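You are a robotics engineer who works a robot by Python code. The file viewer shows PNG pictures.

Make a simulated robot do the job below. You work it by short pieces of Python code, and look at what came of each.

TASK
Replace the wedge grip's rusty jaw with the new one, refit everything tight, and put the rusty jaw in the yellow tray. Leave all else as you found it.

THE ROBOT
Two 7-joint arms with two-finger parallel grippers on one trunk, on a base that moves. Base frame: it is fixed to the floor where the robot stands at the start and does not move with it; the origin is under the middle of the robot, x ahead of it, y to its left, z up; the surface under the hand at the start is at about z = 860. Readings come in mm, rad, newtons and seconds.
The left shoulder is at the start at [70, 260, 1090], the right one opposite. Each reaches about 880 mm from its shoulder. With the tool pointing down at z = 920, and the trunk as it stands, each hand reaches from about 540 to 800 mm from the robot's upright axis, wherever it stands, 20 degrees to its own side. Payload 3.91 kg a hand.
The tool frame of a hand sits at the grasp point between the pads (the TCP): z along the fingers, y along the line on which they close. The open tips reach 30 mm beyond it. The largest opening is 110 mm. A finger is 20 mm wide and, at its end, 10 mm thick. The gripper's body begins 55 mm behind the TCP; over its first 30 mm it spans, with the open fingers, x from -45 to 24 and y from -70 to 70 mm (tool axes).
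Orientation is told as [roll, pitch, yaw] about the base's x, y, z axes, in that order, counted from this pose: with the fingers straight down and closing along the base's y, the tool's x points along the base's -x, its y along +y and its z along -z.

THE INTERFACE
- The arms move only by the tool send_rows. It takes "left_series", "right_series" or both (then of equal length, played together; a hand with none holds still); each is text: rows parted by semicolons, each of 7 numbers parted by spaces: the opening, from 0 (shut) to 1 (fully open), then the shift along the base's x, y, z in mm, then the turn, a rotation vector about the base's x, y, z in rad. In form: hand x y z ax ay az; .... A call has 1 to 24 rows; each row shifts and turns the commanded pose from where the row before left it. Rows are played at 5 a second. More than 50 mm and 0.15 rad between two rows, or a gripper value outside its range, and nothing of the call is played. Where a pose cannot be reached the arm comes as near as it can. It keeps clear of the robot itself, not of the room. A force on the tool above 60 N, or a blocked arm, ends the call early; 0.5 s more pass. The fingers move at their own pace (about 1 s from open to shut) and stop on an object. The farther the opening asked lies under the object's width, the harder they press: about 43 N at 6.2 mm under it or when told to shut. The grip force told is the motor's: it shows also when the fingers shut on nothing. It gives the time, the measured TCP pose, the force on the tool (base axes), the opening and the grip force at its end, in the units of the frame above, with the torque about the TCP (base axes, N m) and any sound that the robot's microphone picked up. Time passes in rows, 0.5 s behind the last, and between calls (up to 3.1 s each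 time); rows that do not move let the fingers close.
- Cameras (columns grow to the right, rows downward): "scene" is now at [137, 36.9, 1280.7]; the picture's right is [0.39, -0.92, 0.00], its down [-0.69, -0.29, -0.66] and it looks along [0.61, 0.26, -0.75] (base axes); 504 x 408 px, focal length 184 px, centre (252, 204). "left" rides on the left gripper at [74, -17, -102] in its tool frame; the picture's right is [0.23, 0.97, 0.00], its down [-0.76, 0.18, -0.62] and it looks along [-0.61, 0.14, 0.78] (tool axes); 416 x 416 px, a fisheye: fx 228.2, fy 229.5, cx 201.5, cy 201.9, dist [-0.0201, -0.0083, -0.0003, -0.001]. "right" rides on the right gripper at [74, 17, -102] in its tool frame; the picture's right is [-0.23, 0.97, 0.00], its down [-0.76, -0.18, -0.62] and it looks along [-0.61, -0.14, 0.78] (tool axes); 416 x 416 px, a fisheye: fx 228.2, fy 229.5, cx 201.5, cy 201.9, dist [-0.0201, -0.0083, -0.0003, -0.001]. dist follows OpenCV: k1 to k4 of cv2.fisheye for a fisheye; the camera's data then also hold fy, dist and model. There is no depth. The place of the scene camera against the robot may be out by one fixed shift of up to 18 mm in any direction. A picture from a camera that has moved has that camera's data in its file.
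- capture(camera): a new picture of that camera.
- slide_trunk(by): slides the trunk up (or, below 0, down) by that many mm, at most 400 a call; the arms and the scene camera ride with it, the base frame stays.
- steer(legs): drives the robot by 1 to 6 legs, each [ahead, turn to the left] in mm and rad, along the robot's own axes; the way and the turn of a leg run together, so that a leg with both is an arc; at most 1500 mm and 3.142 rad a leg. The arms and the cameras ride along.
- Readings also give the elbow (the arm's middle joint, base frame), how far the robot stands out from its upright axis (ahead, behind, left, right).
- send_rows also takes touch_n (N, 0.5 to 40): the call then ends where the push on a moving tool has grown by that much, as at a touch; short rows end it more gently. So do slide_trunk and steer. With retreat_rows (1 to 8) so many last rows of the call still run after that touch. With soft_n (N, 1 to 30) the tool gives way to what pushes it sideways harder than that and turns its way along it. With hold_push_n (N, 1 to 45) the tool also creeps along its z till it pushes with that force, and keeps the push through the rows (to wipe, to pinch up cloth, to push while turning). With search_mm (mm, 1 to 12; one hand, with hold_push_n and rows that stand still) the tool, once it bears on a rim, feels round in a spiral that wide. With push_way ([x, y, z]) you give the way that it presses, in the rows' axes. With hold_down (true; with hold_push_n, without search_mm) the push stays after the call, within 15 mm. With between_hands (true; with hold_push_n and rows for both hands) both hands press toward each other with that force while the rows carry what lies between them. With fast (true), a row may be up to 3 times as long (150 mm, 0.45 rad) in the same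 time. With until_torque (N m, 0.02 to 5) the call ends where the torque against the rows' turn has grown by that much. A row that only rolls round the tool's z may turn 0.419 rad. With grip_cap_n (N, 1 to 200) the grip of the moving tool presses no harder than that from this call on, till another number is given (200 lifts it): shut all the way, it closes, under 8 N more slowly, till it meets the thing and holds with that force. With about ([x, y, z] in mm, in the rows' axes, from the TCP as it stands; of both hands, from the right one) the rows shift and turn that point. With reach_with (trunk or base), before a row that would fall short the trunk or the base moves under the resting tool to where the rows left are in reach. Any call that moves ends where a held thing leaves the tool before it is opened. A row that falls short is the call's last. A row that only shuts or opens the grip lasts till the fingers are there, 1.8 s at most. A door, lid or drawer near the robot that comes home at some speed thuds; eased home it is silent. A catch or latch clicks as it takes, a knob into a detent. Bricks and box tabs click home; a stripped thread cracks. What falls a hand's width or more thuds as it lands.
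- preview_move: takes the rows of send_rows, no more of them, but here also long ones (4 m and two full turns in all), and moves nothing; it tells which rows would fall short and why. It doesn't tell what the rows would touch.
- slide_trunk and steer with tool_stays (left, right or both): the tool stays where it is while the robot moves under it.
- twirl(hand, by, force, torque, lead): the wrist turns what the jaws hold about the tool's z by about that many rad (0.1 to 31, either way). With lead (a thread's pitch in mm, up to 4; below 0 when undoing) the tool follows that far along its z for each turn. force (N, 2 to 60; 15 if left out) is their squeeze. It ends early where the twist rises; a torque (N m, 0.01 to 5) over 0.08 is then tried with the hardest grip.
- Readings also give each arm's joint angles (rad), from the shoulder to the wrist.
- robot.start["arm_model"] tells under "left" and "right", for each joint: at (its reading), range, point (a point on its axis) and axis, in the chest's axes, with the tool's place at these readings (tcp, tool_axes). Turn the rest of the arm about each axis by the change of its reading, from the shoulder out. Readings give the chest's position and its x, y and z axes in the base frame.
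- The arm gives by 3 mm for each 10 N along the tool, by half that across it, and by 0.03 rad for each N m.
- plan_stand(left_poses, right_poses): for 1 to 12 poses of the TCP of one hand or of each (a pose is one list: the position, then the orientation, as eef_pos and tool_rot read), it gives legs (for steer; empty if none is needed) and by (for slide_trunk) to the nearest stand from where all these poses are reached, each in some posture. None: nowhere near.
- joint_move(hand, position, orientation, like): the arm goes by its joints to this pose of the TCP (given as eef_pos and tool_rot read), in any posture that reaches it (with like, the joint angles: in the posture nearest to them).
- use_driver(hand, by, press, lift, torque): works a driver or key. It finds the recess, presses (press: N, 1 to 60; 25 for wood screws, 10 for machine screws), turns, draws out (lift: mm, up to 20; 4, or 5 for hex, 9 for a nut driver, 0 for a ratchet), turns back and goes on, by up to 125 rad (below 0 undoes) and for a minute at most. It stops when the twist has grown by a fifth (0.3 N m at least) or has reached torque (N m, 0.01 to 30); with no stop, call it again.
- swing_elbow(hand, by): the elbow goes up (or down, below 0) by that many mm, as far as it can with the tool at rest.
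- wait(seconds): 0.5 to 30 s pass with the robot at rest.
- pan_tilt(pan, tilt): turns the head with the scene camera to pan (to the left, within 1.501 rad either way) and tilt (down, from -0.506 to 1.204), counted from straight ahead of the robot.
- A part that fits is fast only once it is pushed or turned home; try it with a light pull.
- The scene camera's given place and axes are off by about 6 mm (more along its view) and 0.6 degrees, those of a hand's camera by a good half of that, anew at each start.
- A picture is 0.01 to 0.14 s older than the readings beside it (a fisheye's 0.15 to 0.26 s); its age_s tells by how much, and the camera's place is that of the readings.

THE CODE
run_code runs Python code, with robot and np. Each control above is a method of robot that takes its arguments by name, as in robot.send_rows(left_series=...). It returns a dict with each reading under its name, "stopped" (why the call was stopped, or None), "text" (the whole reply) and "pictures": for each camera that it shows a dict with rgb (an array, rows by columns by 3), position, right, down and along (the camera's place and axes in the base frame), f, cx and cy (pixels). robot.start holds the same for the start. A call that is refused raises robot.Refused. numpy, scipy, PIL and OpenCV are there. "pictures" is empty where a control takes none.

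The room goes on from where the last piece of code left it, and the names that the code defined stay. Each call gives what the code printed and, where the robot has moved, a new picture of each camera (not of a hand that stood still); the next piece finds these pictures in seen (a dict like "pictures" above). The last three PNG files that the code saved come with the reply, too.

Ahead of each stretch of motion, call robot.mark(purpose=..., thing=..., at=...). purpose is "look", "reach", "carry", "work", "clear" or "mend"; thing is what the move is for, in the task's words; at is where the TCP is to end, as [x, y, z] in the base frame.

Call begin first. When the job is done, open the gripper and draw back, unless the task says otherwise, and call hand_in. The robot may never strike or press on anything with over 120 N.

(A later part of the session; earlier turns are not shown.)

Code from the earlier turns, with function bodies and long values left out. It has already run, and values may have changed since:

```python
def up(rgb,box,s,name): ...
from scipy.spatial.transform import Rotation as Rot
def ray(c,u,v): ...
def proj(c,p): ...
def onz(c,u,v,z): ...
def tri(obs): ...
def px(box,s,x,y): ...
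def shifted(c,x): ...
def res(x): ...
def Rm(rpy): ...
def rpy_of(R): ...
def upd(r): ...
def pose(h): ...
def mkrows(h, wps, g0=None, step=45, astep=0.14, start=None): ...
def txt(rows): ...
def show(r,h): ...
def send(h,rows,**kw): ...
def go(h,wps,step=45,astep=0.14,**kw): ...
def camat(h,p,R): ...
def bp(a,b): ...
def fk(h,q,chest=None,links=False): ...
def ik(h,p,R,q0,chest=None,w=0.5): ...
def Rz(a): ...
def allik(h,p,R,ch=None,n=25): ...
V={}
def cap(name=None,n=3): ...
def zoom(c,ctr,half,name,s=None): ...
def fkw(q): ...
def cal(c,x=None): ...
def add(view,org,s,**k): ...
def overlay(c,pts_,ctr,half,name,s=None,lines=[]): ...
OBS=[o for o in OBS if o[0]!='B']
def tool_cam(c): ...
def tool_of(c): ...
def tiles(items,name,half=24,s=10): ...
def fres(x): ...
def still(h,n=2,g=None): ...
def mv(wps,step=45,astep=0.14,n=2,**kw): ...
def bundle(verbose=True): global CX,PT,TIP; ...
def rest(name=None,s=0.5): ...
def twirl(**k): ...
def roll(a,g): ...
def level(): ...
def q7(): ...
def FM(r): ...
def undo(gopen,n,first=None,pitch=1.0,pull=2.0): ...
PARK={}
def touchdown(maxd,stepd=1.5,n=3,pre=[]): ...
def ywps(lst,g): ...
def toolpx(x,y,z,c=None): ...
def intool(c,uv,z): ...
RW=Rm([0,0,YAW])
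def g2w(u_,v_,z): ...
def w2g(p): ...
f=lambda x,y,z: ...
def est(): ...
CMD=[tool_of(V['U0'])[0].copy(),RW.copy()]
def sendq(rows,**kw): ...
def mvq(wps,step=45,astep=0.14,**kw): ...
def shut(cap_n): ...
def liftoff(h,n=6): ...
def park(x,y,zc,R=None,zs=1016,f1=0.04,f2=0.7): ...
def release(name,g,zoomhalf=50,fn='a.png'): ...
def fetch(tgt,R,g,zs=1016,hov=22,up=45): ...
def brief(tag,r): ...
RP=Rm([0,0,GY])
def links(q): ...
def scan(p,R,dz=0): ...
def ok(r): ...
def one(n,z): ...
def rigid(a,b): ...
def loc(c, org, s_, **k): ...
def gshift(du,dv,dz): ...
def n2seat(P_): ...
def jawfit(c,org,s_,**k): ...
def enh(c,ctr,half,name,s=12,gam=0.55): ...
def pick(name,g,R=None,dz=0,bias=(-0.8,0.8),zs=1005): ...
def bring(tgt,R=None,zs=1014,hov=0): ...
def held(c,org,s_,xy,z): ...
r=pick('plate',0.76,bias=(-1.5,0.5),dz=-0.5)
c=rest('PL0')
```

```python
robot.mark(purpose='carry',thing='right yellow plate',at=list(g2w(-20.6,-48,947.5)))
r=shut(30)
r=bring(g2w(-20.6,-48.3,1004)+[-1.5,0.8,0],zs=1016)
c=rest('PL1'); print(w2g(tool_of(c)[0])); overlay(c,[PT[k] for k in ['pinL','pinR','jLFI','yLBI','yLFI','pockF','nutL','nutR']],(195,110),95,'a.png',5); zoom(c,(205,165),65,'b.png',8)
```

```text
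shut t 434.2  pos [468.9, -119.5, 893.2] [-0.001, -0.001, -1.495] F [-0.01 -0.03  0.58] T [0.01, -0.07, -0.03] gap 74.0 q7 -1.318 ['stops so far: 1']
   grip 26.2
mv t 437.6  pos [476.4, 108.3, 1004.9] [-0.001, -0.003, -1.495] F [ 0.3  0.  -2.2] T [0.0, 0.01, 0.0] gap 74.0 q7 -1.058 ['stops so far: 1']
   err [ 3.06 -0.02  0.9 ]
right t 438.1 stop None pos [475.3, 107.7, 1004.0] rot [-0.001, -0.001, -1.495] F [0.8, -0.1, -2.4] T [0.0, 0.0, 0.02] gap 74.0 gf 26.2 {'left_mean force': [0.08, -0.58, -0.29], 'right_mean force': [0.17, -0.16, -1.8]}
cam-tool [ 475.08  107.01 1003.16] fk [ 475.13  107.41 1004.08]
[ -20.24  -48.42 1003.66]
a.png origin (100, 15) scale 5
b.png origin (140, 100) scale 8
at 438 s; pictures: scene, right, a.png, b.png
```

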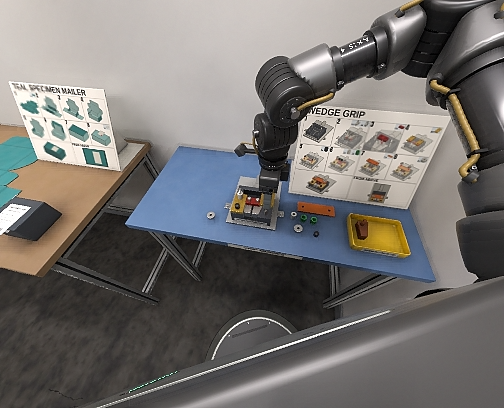

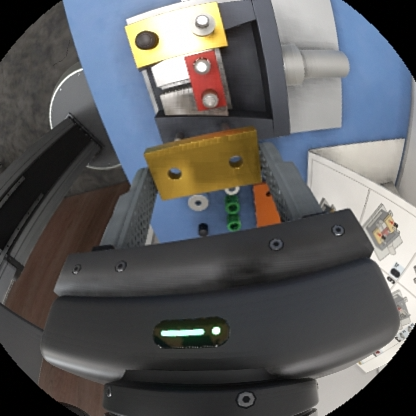

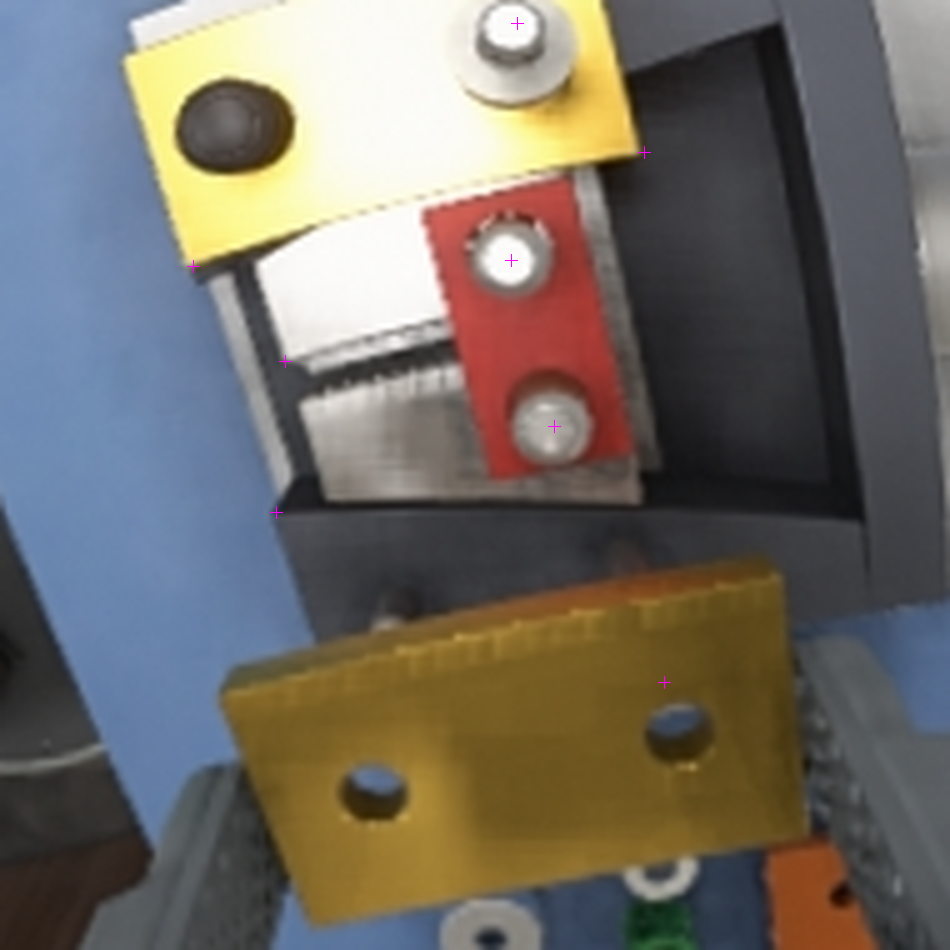

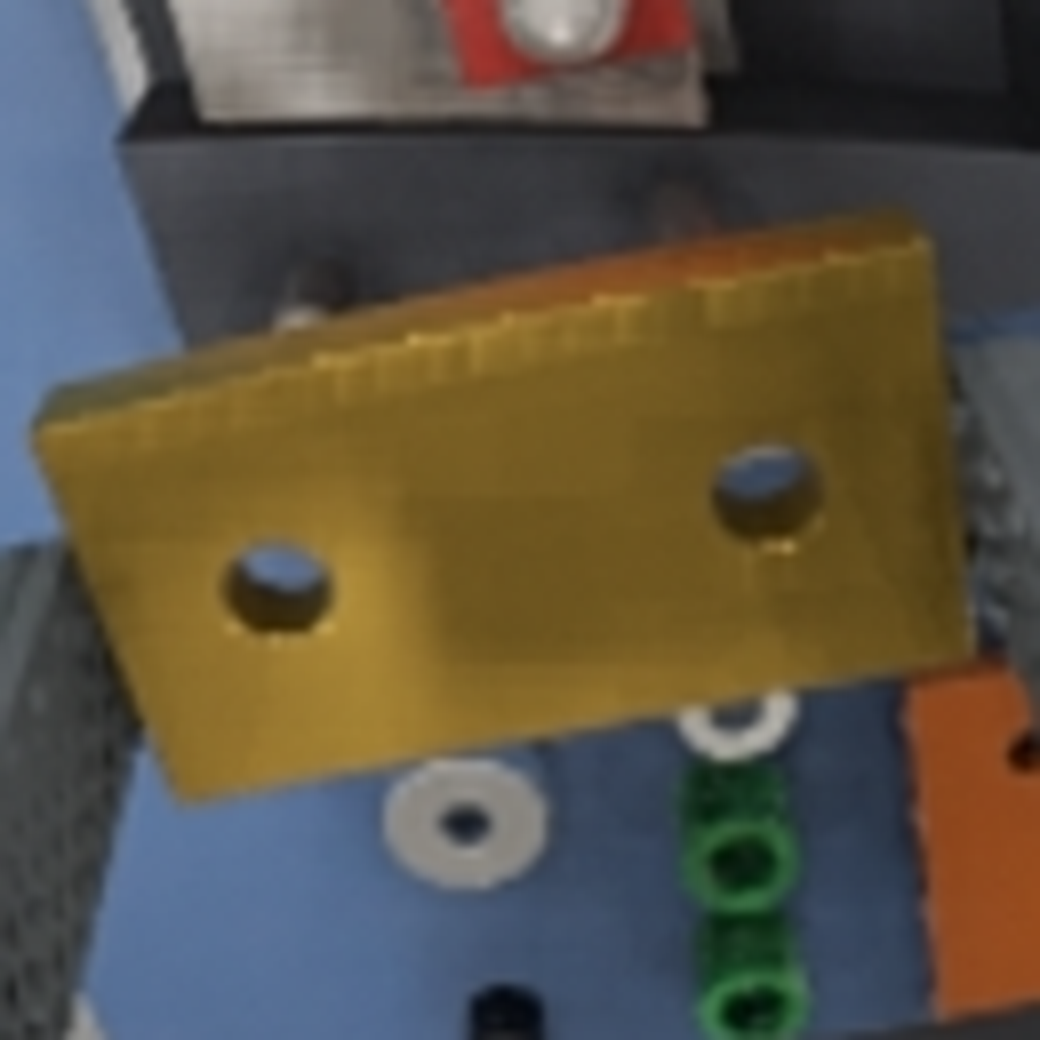

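```python
c=V['PL1']; p,R=loc(c,(100,15),5,nutL=(510,27),yLFI=(192,265),yLBI=(640,155),pockF=(274,513),yLFO=(123,62))
hf=held(c,(140,100),8,(278,587),25.6); hb=held(c,(140,100),8,(767,494),25.6); print(hf,hb)
of=intool(V['Z2'],px((125,60),6,301,695),24.9); ob=intool(V['Z2'],px((125,60),6,667,620),24.9); print(of,ob)
p1,R1_=loc(V['Z1'],(125,70),6,nutR=(724,808),pinL=(467,62),pockF=(100,462),jRFO=(184,438))
print('seat holes',w2g(p1+R1_@of),w2g(p1+R1_@ob))
print('short',w2g(tri([(cal(V[v]),*uv) for v,n,uv in OBS if n=='shortR' and v!='E0']+[(cal(V['Z1']),*px((125,70),6,292,668))])[0]))
```

```text
loc [ -19.52  -48.32 1004.  ] shift [0.71 0.15 0.34] yaw -1.4958 res [ 0.3 -0.3 -0.4  0.7 -0.1 -0.1 -0.1  0.1  0.3 -0.3]
(array([  2.65, -20.49,  25.6 ]), array([-40.02, -45.75, 978.4 ])) (array([ 2.18, 20.44, 25.6 ]), array([  0.92, -46.22, 978.39]))
[  1.14 -20.58  24.9 ] [ 1.39 20.43 24.9 ]
loc [-20.25 -45.93 947.93] shift [0.02 1.42 1.  ] yaw -1.5009 res [ 0.3  0.8  0.  -0.  -0.1 -1.  -0.3  0. ]
seat holes [-40.85 -44.73 923.05] [  0.15 -44.69 923.01]
short [-41.24 -44.65 930.3 ]
at 438 s; pictures: none, as the robot has not moved
```

```python
RPL=Rot.from_rotvec([0,0,0.006]).as_matrix()@CMD[1]
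r=mvq([(CMD[0]+gshift(-0.85,1.1,-2.5),RPL,0,1.5)])
c=rest('PL2'); print(w2g(tool_of(c)[0])); overlay(c,[PT[k] for k in ['pinL','pinR','jLFI','yLBI','yLFI','pockF','nutL','nutR']],(195,110),95,'a.png',5)
```

```text
mv t 438.7  pos [474.8, 107.3, 1003.9] [0.0, -0.006, -1.488] F [-0.3  0.3 -3.4] T [0.0, 0.03, 0.01] gap 74.0 q7 -1.065 ['stops so far: 1']
   err [ 2.39 -2.05  2.4 ]
right t 439.2 stop None pos [474.8, 107.1, 1003.9] rot [0.0, -0.006, -1.488] F [-0.2, -0.6, -1.9] T [0.02, 0.02, -0.02] gap 74.0 gf 26.4 {'left_mean force': [-0.02, 0.11, -0.09], 'right_mean force': [0.15, 0.59, -2.38]}
cam-tool [ 474.25  108.85 1002.37] fk [ 474.03  108.33 1002.8 ]
[ -20.84  -48.   1003.29]
a.png origin (100, 15) scale 5
at 439 s; pictures: scene, a.png
```

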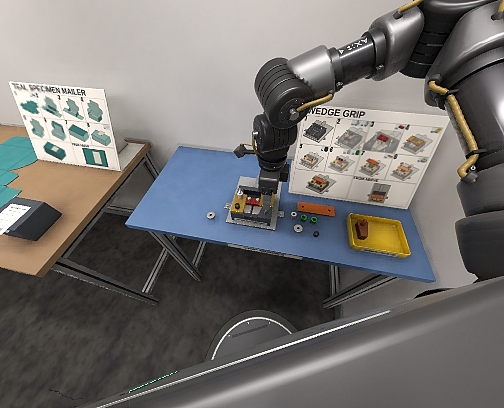

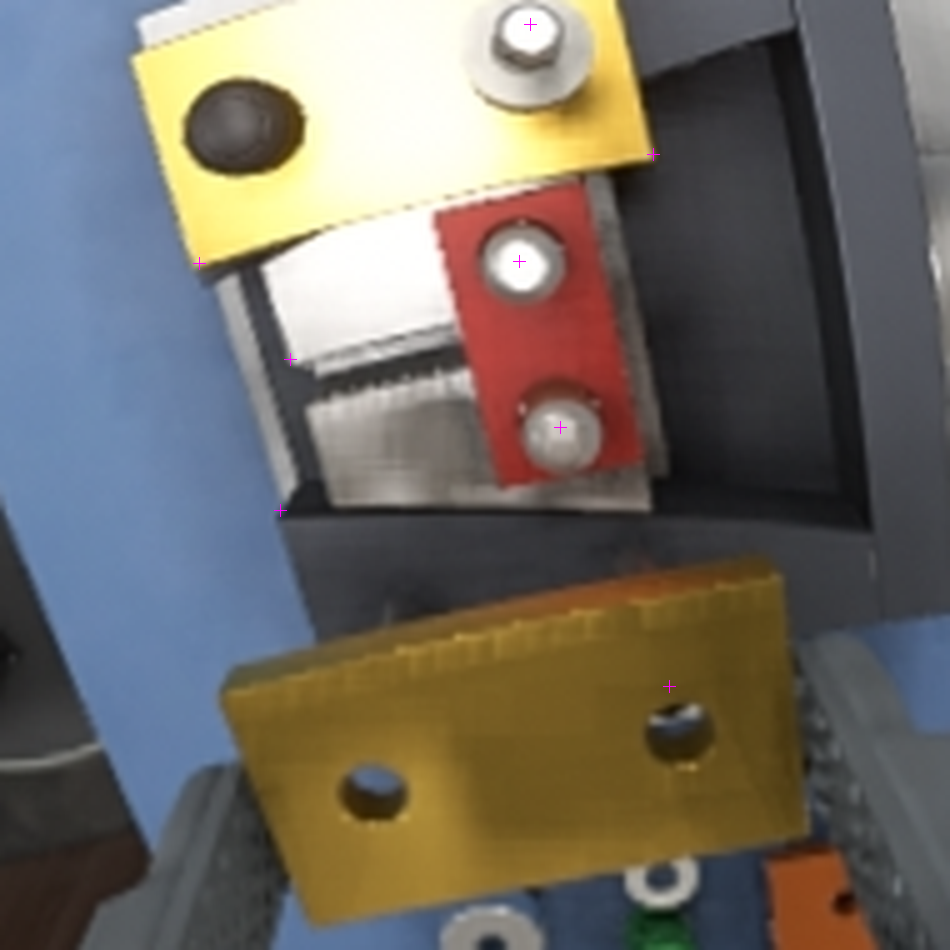

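```python
c=V['PL2']; p,R=loc(c,(100,15),5,nutL=(528,31),yLFI=(199,267),yLBI=(653,159),pockF=(277,516),yLFO=(131,59))
hb2=w2g(p+R@hb[0]); hf2=w2g(p+R@hf[0]); print(hf2,hb2)
if np.linalg.norm(hb2[:2]-[0,-45.1])<1.1:
    r=sendq([[0,0,0,-1.0,0,0,0]]*14,touch_n=4); brief('onto stud',r)
```

```text
loc [ -20.37  -47.27 1003.12] shift [ 0.41  0.77 -0.17] yaw -1.4866 res [-0.  -0.2 -0.3  0.4 -0.3  0.1  0.3 -0.1  0.5 -0.2]
[-40.87 -44.97 977.49] [  0.07 -45.06 977.51]
onto stud t 442.3  pos [474.8, 109.0, 987.3] [0.0, -0.006, -1.488] F [-1.2 -1.4 -2. ] T [-0.05, 0.02, -0.01] gap 74.0 q7 -1.072 ['stops so far: 1']
at 442 s; pictures: scene, right
```

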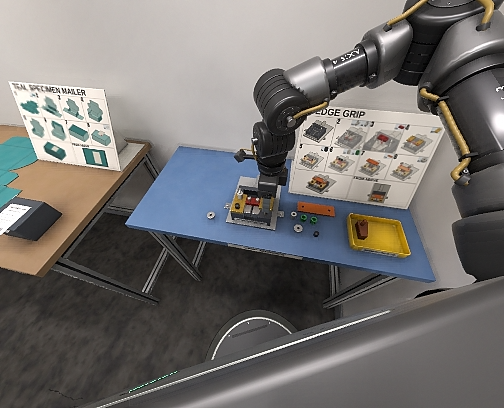

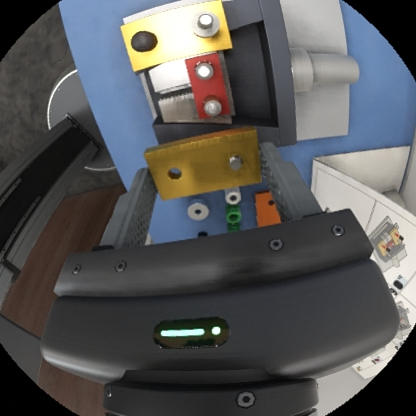

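```python
r=sendq([[0,0,0,-4,0,0,0]]*5+[[0,0,0,-1.2,0,0,0]]*6+[[0,0,0,-2.5,0,0,0]]*4+[[0,0,0,-1.0,0,0,0]]*9,touch_n=7); brief('seat',r)
c=rest('PL3'); print(w2g(tool_of(c)[0])); overlay(c,[PT[k] for k in ['pinL','pinR','yRFI','yRFO','yRBI','yRBO','nutR']],(205,150),80,'a.png',6)
```

```text
seat t 443.5 stopped in row 4 (right hand): the force on the tool changed pos [475.2, 108.8, 983.7] [0.0, -0.006, -1.488] F [-0.1  0.2 -2.2] T [0.02, 0.0, -0.03] gap 74.0 q7 -1.072 ['stops so far: 1']
right t 444.0 stop None pos [475.2, 108.8, 983.7] rot [0.0, -0.006, -1.488] F [-0.6, -0.9, -2.4] T [-0.04, 0.02, -0.04] gap 74.0 gf 25.6 {'left_mean force': [-0.25, -0.11, -0.31], 'right_mean force': [0.18, -0.39, -1.77]}
cam-tool [474.45 108.47 982.96] fk [474.61 110.35 984.69]
[-20.45 -47.16 983.4 ]
a.png origin (125, 70) scale 6
at 444 s; pictures: scene, right, a.png
```

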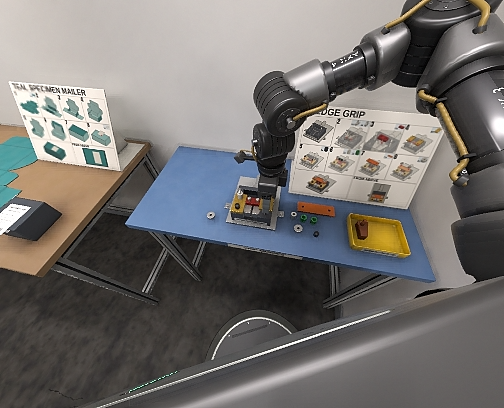

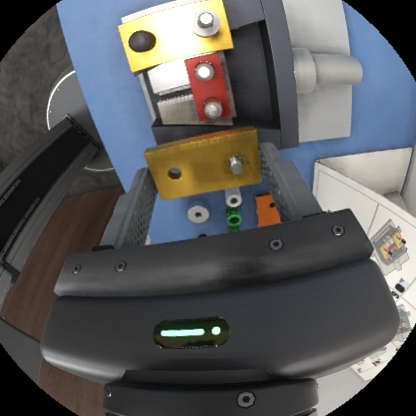

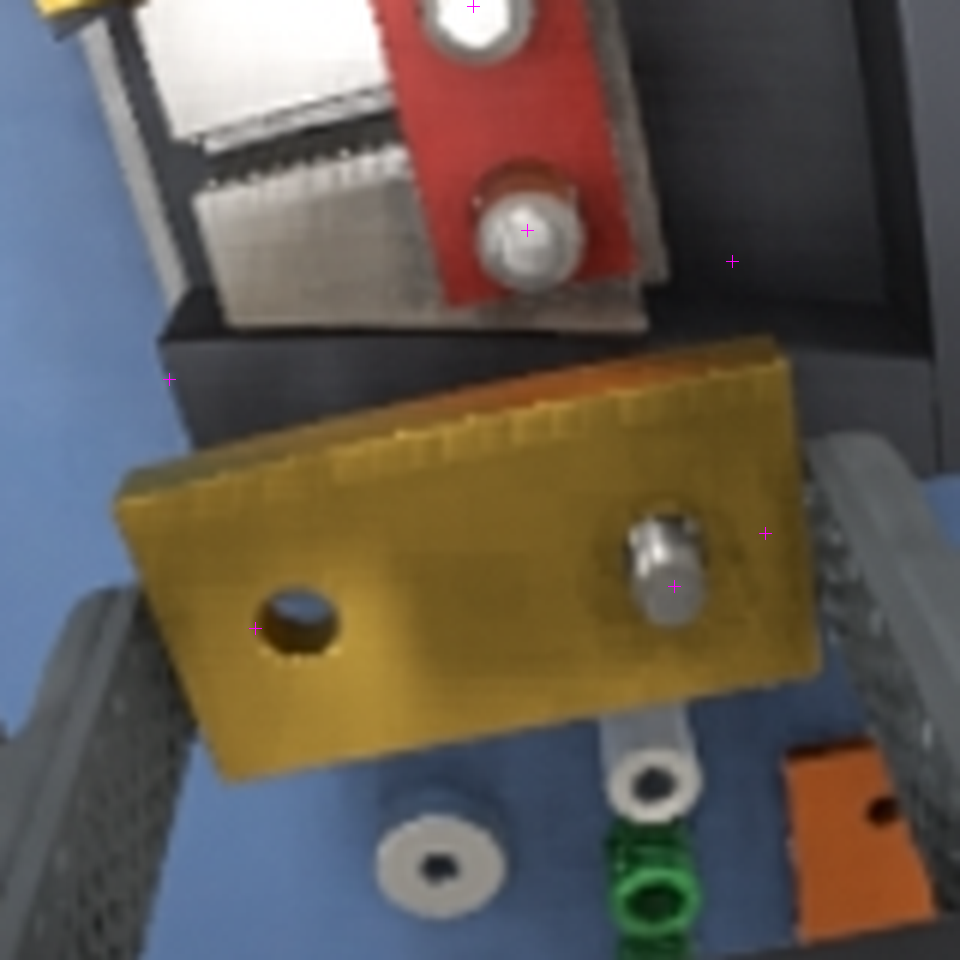

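```python
r=sendq([[0,-0.5,-0.7,0,0,0,0]]); brief('trim',r)
r=sendq([[0,0,0,-1.0,0,0,0]]*7,touch_n=5); brief('down',r)
```

```text
trim t 444.9  pos [473.8, 107.2, 983.4] [0.0, -0.006, -1.488] F [-0.1  0.5 -2.2] T [-0.02, 0.03, -0.01] gap 74.0 q7 -1.066 ['stops so far: 1']
down t 446.7  pos [474.0, 109.1, 977.5] [0.0, -0.006, -1.488] F [ 0.3  0.4 -1.8] T [0.02, 0.0, -0.03] gap 74.0 q7 -1.073 ['stops so far: 1']
at 447 s; pictures: scene, right
```

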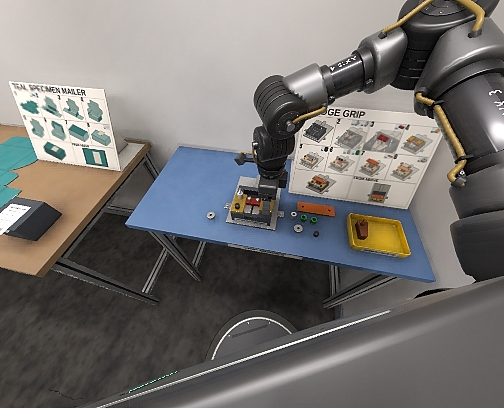

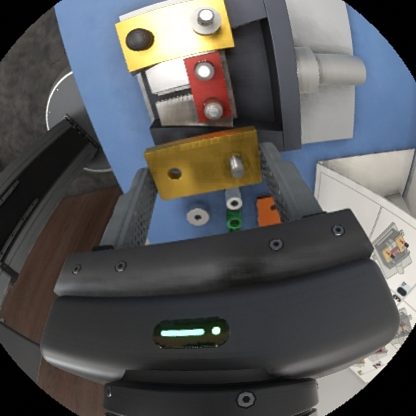

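```python
r=sendq([[0,0,0,-3.5,0,0,0]]*3+[[0,0,0,-1.2,0,0,0]]*6+[[0,0,0,-2.3,0,0,0]]*4+[[0,0,0,-1.0,0,0,0]]*9,touch_n=6); brief('seat',r)
c=rest('PL3'); print(w2g(tool_of(c)[0])); overlay(c,[PT[k] for k in ['pinL','pinR','yRFI','yRFO','yRBI','yRBO','nutR']],(205,150),80,'a.png',6)
```

```text
seat t 450.9 stopped in row 19 (right hand): the force on the tool change pos [474.2, 107.8, 948.5] [0.0, -0.006, -1.488] F [ 0.   0.5 -2.9] T [-0.02, 0.01, -0.02] gap 74.0 q7 -1.089 ['stops so far: 1']
right t 451.4 stop None pos [474.2, 107.8, 948.5] rot [0.0, -0.006, -1.488] F [-0.1, 0.4, -2.4] T [0.0, -0.01, 0.01] gap 74.0 gf 25.8 {'left_mean force': [0.01, 0.14, 0.23], 'right_mean force': [-0.5, -0.09, -2.31]}
cam-tool [475.88 108.21 948.34] fk [474.53 109.1  949.21]
[-20.54 -47.86 948.43]
a.png origin (125, 70) scale 6
at 451 s; pictures: scene, right, a.png
```

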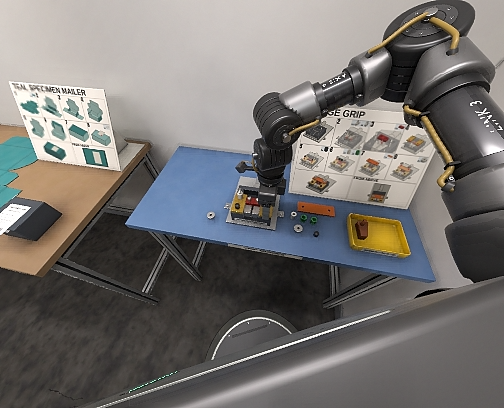

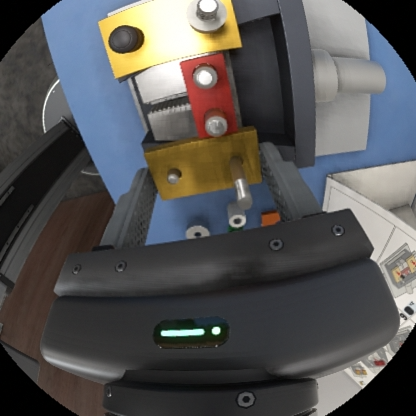

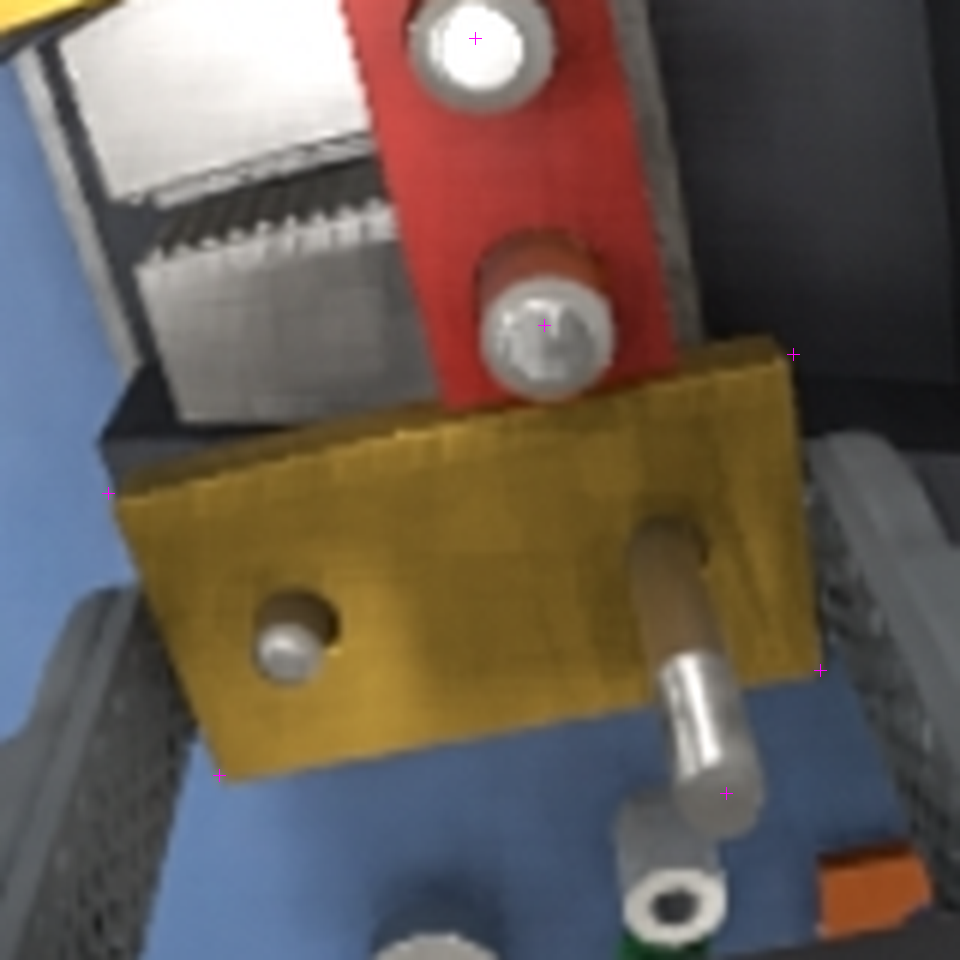

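```python
robot.mark(purpose='clear',thing='right yellow plate',at=[474,108,1005])
r=sendq([[0.76,0,0,0,0,0,0]])
r=mvq([(CMD[0]+[0,0,16],None,0.76,16),(CMD[0]+[0,0,56],RW,0.7,22)])
c=rest('PL4'); overlay(c,[PT[k] for k in ['pinL','pinR','yRFI','yRFO','yRBI','yRBO','nutR']],(190,135),60,'b.png',8)
robot.mark(purpose='reach',thing='right black cap',at=list(PARK['cap'][2]))
r=pick('cap',0.24,R=RP,bias=(-1.2,1.0),dz=0.8)
c=rest('CP0'); zoom(c,(204,170),50,'a.png')
```

```text
mv t 453.8  pos [475.0, 109.4, 1004.4] [0.0, -0.004, -1.495] F [-0.9  0.9 -0.6] T [0.01, -0.02, 0.0] gap 76.7 q7 -1.063 ['stops so far: 1']
   err [ 3.09  0.75 -0.1 ]
right t 454.3 stop None pos [474.9, 109.4, 1004.5] rot [0.0, -0.004, -1.495] F [0.2, 0.2, -0.4] T [0.02, -0.02, -0.05] gap 76.7 gf 0.2 {'left_mean force': [-0.05, -0.35, 0.16], 'right_mean force': [-0.08, -0.13, 0.19]}
cam-tool [ 474.15  108.89 1002.53] fk [ 474.1   110.46 1005.13]
b.png origin (130, 75) scale 8
mv t 458.1  pos [451.7, -60.9, 890.4] [0.001, -0.004, 0.078] F [-0.2  0.5  1.2] T [-0.03, 0.06, 0.02] gap 26.7 q7 -2.705 ['stops so far: 1']
   err [ 2.91  0.97 -0.94]
right t 458.6 stop None pos [451.7, -60.9, 890.4] rot [0.0, -0.004, 0.078] F [-1.3, -1.0, -0.1] T [-0.04, 0.0, 0.0] gap 26.6 gf 0.2 {'left_mean force': [0.23, -0.02, -0.27], 'right_mean force': [-0.2, -0.47, 0.97]}
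cam-tool [451.79 -61.44 890.43] fk [451.31 -60.6  890.9 ]
a.png origin (154, 120) scale 10
at 459 s; pictures: scene, right, b.png, a.png
```

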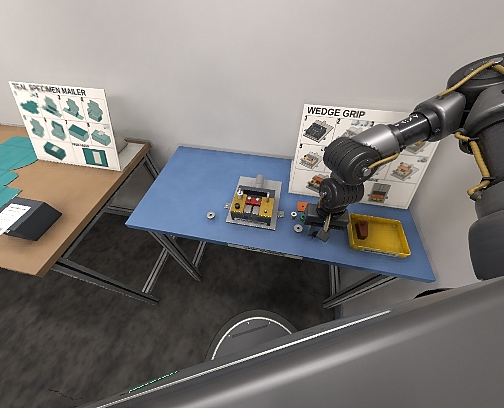

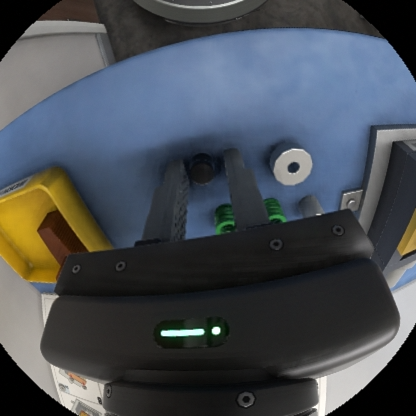

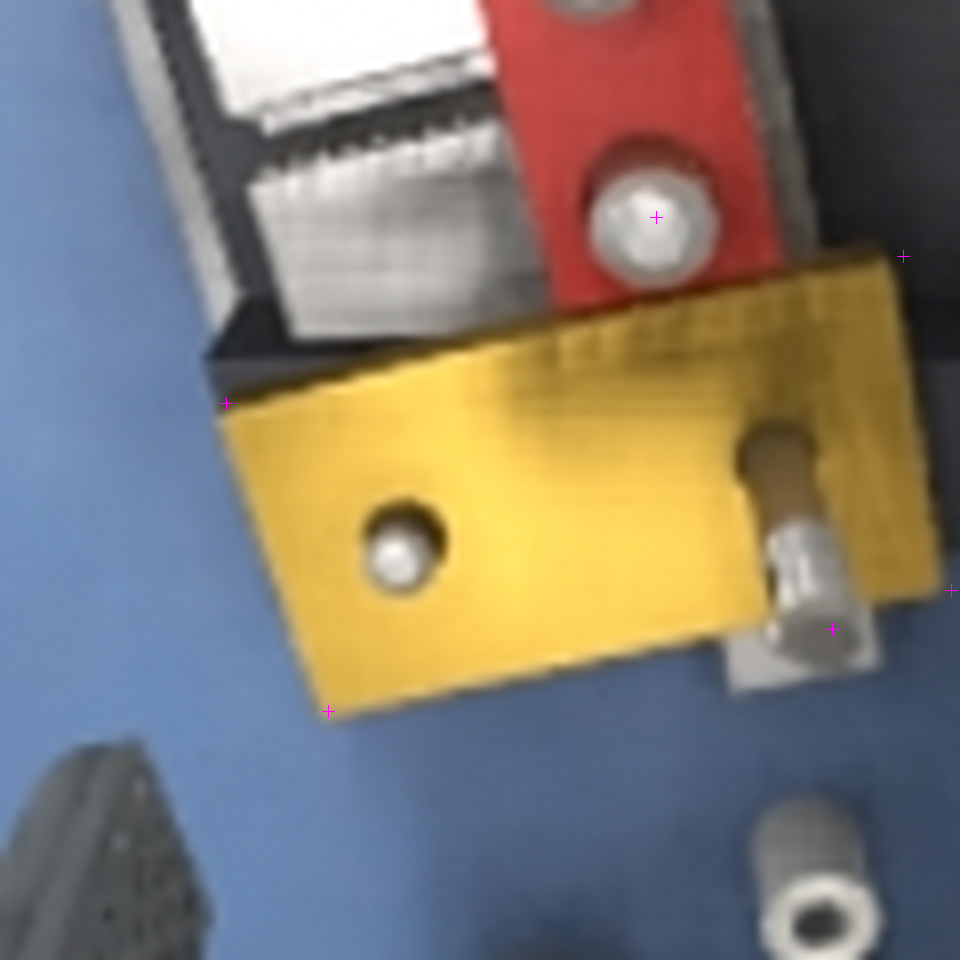

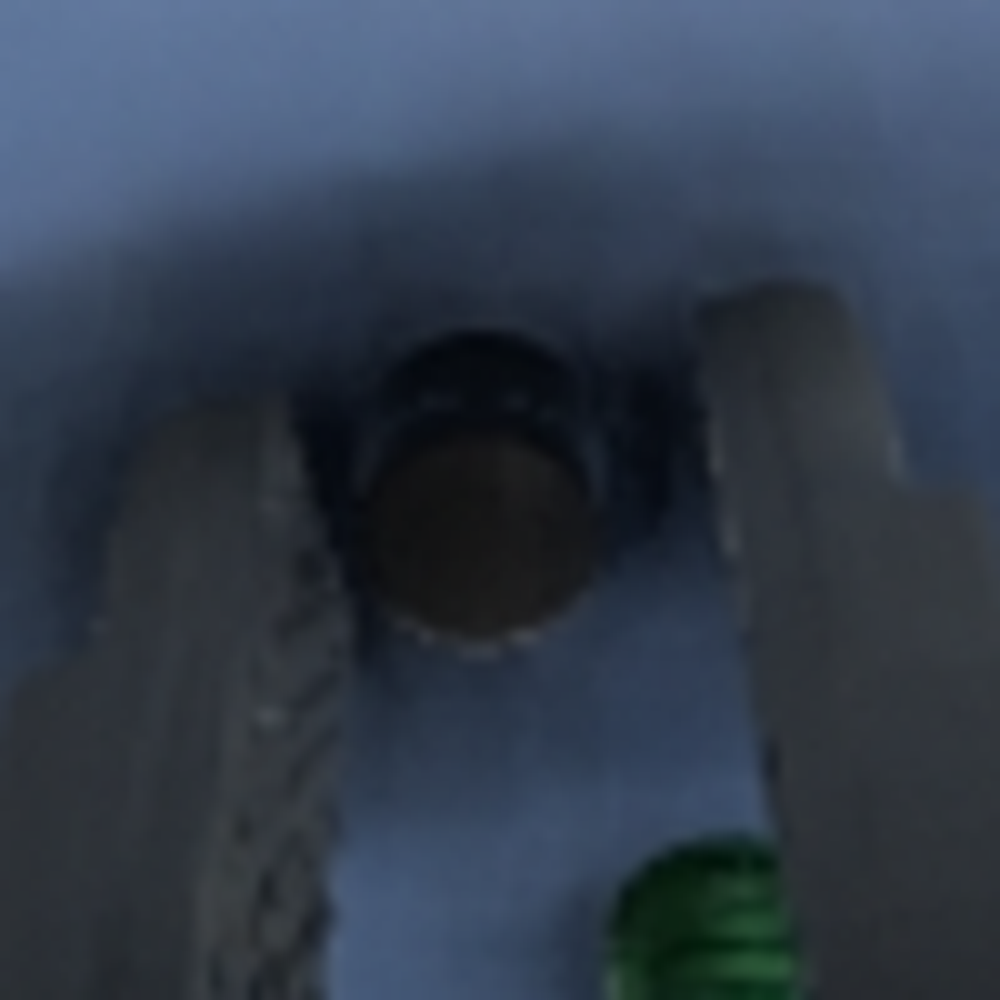

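```python
CMD[0]=CMD[0]+[2.0,0,0]   # the command runs about 2 mm ahead of my record in x
r=sendq([[0.24,-1.2,-1.8,2.6,0,0,0]]); brief('centre',r)
robot.mark(purpose='carry',thing='right black cap',at=list(g2w(-41.3,-45,955)))
r=shut(200); c=rest('CP1'); zoom(c,(204,170),50,'b.png'); print(tool_of(c)[0])
r=bring(g2w(-41.4,-45.0,969)+[-0.3,0.5,0],R=RP,zs=1003)
c=rest('CP2'); print(w2g(tool_of(c)[0])); overlay(c,[PT[k] for k in ['pinL','pinR','yRFI','yRFO','yLFI','yLFO','pockF','jLFI','jRFI','capL']]+[g2w(-41.3,-44.8,930.3)],(250,165),90,'a.png',6)
```

```text
centre t 459.0  pos [450.5, -62.4, 892.7] [0.001, -0.004, 0.078] F [ 0.5 -0.2 -1. ] T [0.02, 0.0, 0.03] gap 26.8 q7 -2.698 ['stops so far: 1']
shut t 460.2  pos [450.5, -62.5, 892.7] [0.001, -0.004, 0.078] F [-0.08  0.18  0.32] T [-0.03, 0.0, -0.01] gap 14.4 q7 -2.698 ['stops so far: 1']
   grip 43.1
right t 460.7 stop None pos [450.5, -62.5, 892.7] rot [0.001, -0.004, 0.078] F [0.4, -0.1, 0.4] T [-0.01, 0.01, 0.0] gap 14.4 gf 43.1 {'left_mean force': [-0.4, -0.16, -0.19], 'right_mean force': [-0.13, 0.05, 0.18]}
cam-tool [450.72 -62.24 893.43] fk [450.19 -61.85 893.61]
b.png origin (154, 120) scale 10
[450.59 -62.4  892.99]
mv t 463.3  pos [455.4, 109.6, 969.3] [0.001, -0.004, 0.078] F [ 0.3  0.1 -0.4] T [0.0, -0.01, 0.0] gap 14.4 q7 -2.567 ['stops so far: 1']
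   err [ 1.85 -0.15  0.3 ]
right t 463.8 stop None pos [455.2, 109.7, 969.5] rot [0.001, -0.004, 0.078] F [0.7, 0.4, -0.3] T [0.0, 0.01, -0.03] gap 14.4 gf 43.1 {'left_mean force': [0.19, 0.61, -0.21], 'right_mean force': [-0.29, -0.28, 0.3]}
cam-tool [455.52 109.39 967.95] fk [455.44 109.91 969.86]
[-39.9  -44.79 968.88]
a.png origin (160, 75) scale 6
at 464 s; pictures: scene, right, b.png, a.png
```

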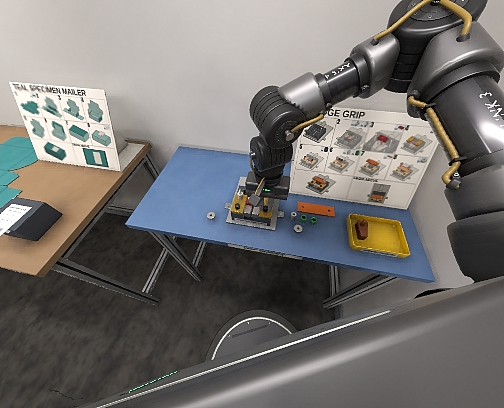

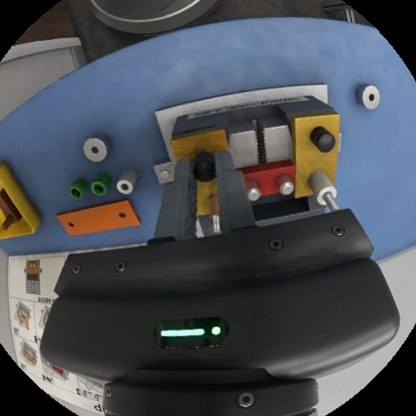

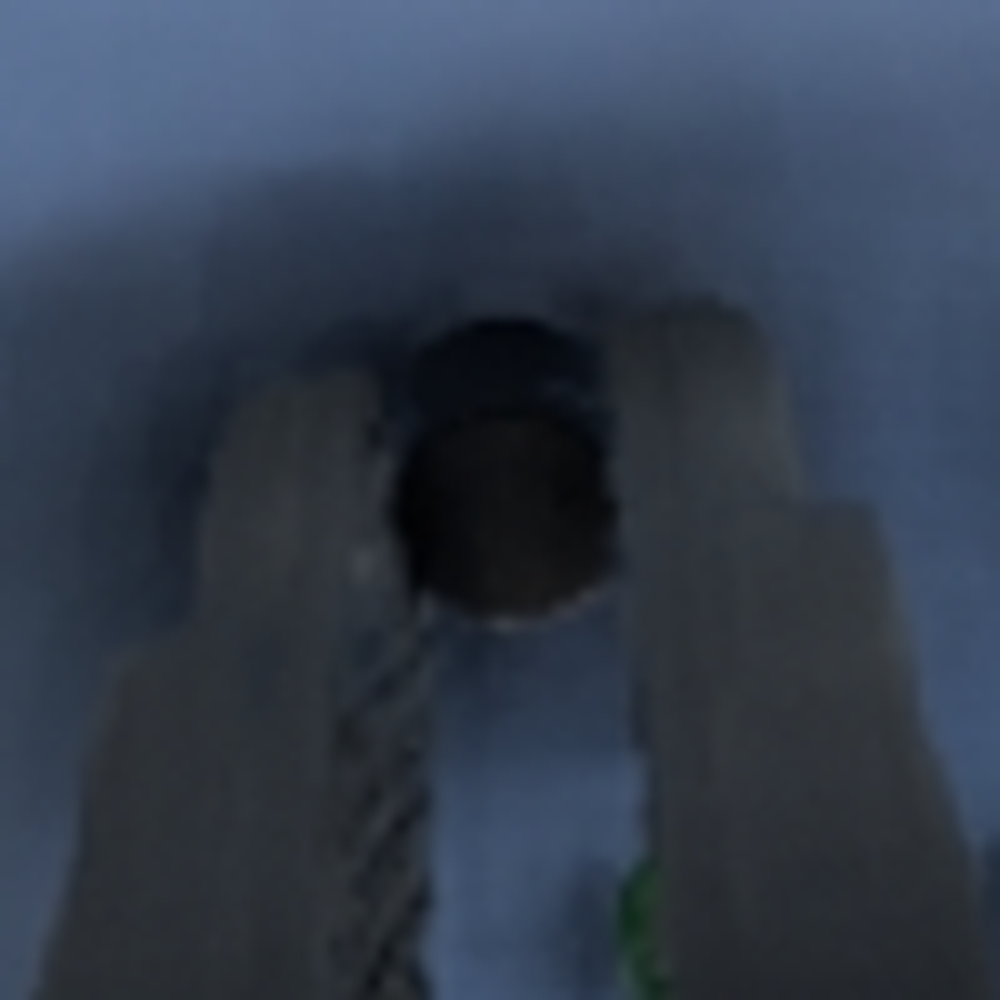

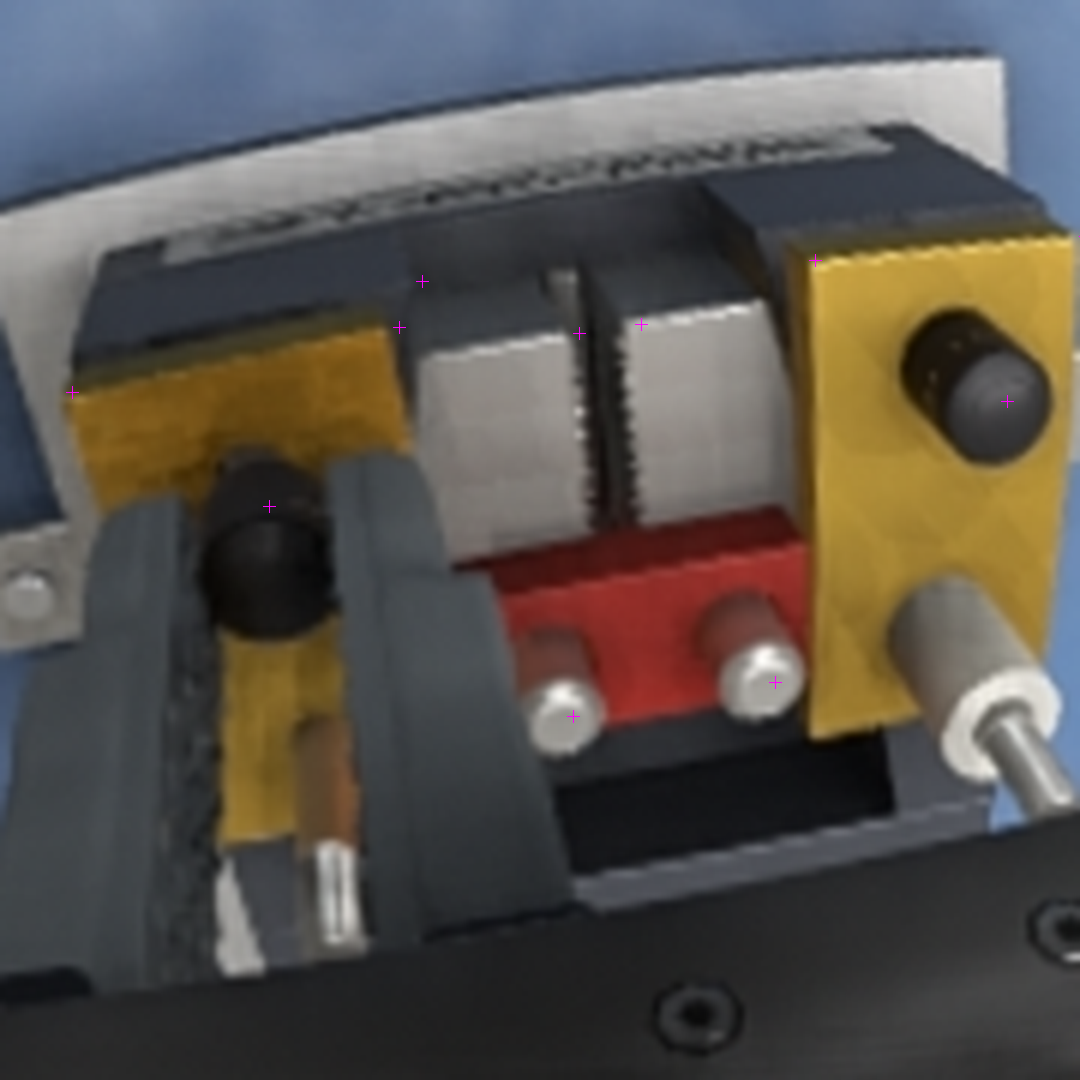

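```python
c=V['CP2']; p,R=loc(c,(160,75),6,yLFI=(806,264),yLFO=(1076,238),capL=(996,408),pinL=(762,684),plateFL=(1003,55),jLFI=(632,325))
t=intool(c,px((154,120),10,507,520),21.0); print('in hand',t,w2g(p+R@t))
t3=intool(V['Y2'],px((164,130),12,495,540),19.7); print('old in hand',t3)
overlay(V['Y2'],[PT[k] for k in ['pinL','pinR','yRFI','yRFO','yLFI','yLFO','pockF','jLFI','jRFI','capL','plateFL']],(260,165),90,'a.png',6)
print(w2g(onz(cal(V['PL4']),*px((130,75),8,398,562),930.3)),w2g(onz(cal(V['PL4']),*px((130,75),8,826,640),965.2)))
```

```text
loc [-40.01 -43.31 968.89] shift [-0.22  1.46  0.01] yaw 0.0789 res [-0.2 -0.2 -0.  -0.   0.3 -0.8  0.4  0.2  0.1  0.9 -0.3  0.2]
in hand [ 1.74 -0.33 21.  ] [-41.64 -43.61 947.89]
old in hand [ 0.26 -0.32 19.7 ]
a.png origin (170, 75) scale 6
[-42.32 -45.15 930.3 ] [ -0.78 -46.11 965.2 ]
at 464 s; pictures: a.png
```

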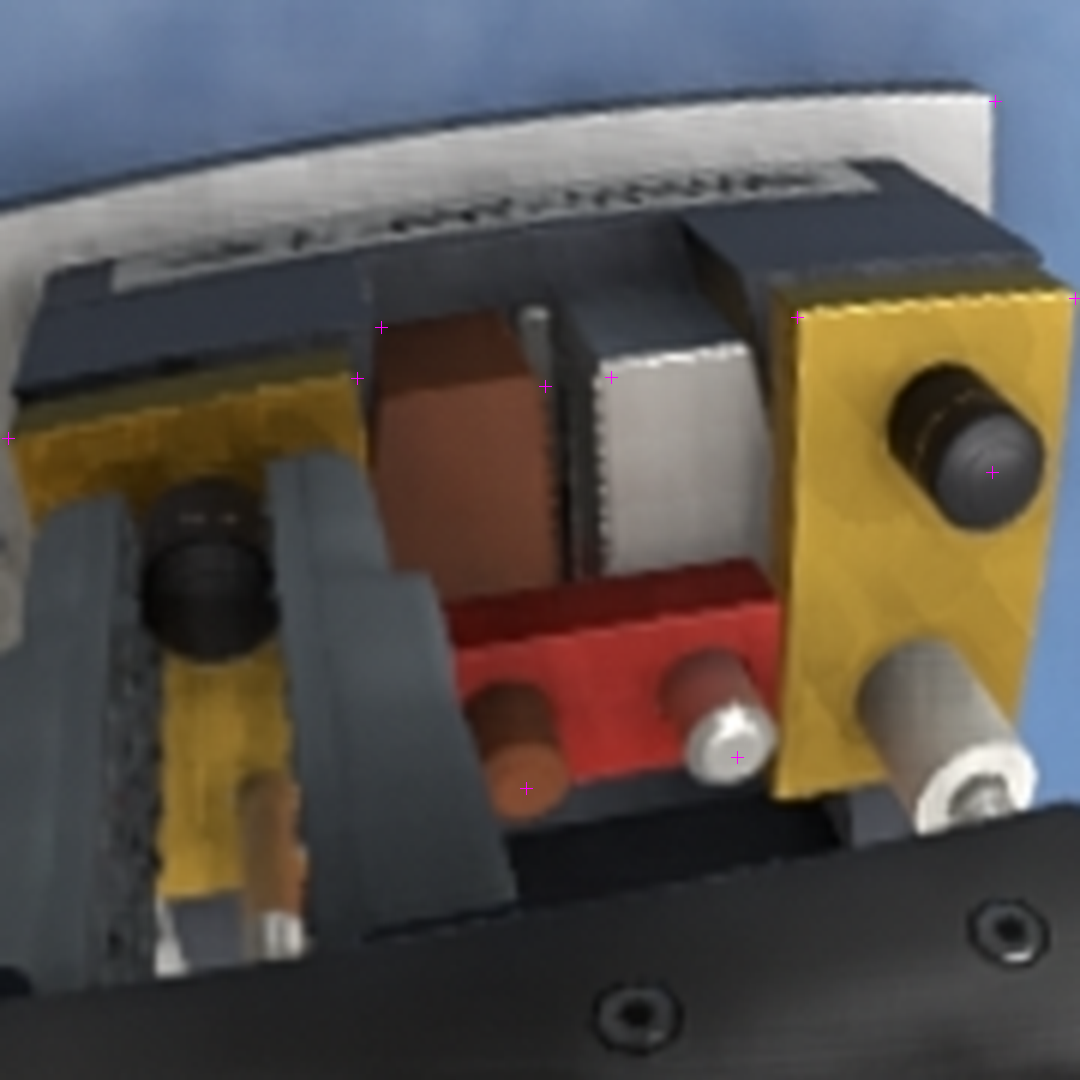

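```python
p2,R2=loc(V['Y2'],(170,75),6,yLFI=(796,313),yLFO=(1076,293),capL=(988,472),pinL=(729,750),plateFL=(994,95),jLFI=(602,368))
seat=w2g(p2+R2@t3); print('old cap',seat)
tg=np.array([-41.5,-44.7])*0.5+seat[:2]*0.5; d=tg-w2g(p+R@t)[:2]; print(d)
r=mvq([(CMD[0]+gshift(d[0],d[1],-3),None,0,1.8)])
c=rest('CP3'); print(w2g(tool_of(c)[0])); overlay(c,[PT[k] for k in ['pinL','pinR','yLFI','yLFO','jLFI','capL','plateFL']],(250,165),92,'a.png',6)
```

```text
loc [-40.51 -43.99 957.45] shift [ 0.91  0.83 -0.11] yaw 0.1008 res [-0.6 -0.3 -0.5 -0.1  0.1 -0.8  0.6  0.6 -0.2  0.1  0.6  0.7]
old cap [-40.63 -44.44 937.75]
[ 0.58 -0.96]
mv t 464.5  pos [455.4, 109.6, 965.0] [0.001, -0.002, 0.078] F [ 0.4  0.1 -0.9] T [0.0, 0.01, 0.01] gap 14.4 q7 -2.571 ['stops so far: 1']
   err [ 1.2   0.76 -1.  ]
right t 465.0 stop None pos [455.4, 109.7, 965.1] rot [0.001, -0.002, 0.078] F [0.2, -0.4, -0.4] T [0.01, -0.03, -0.02] gap 14.4 gf 42.8 {'left_mean force': [-0.15, -0.02, 0.06], 'right_mean force': [0.29, 0.1, -0.03]}
cam-tool [456.47 109.96 964.16] fk [455.34 108.37 965.36]
[-39.39 -44.6  964.72]
a.png origin (158, 73) scale 6
at 465 s; pictures: scene, right, a.png
```

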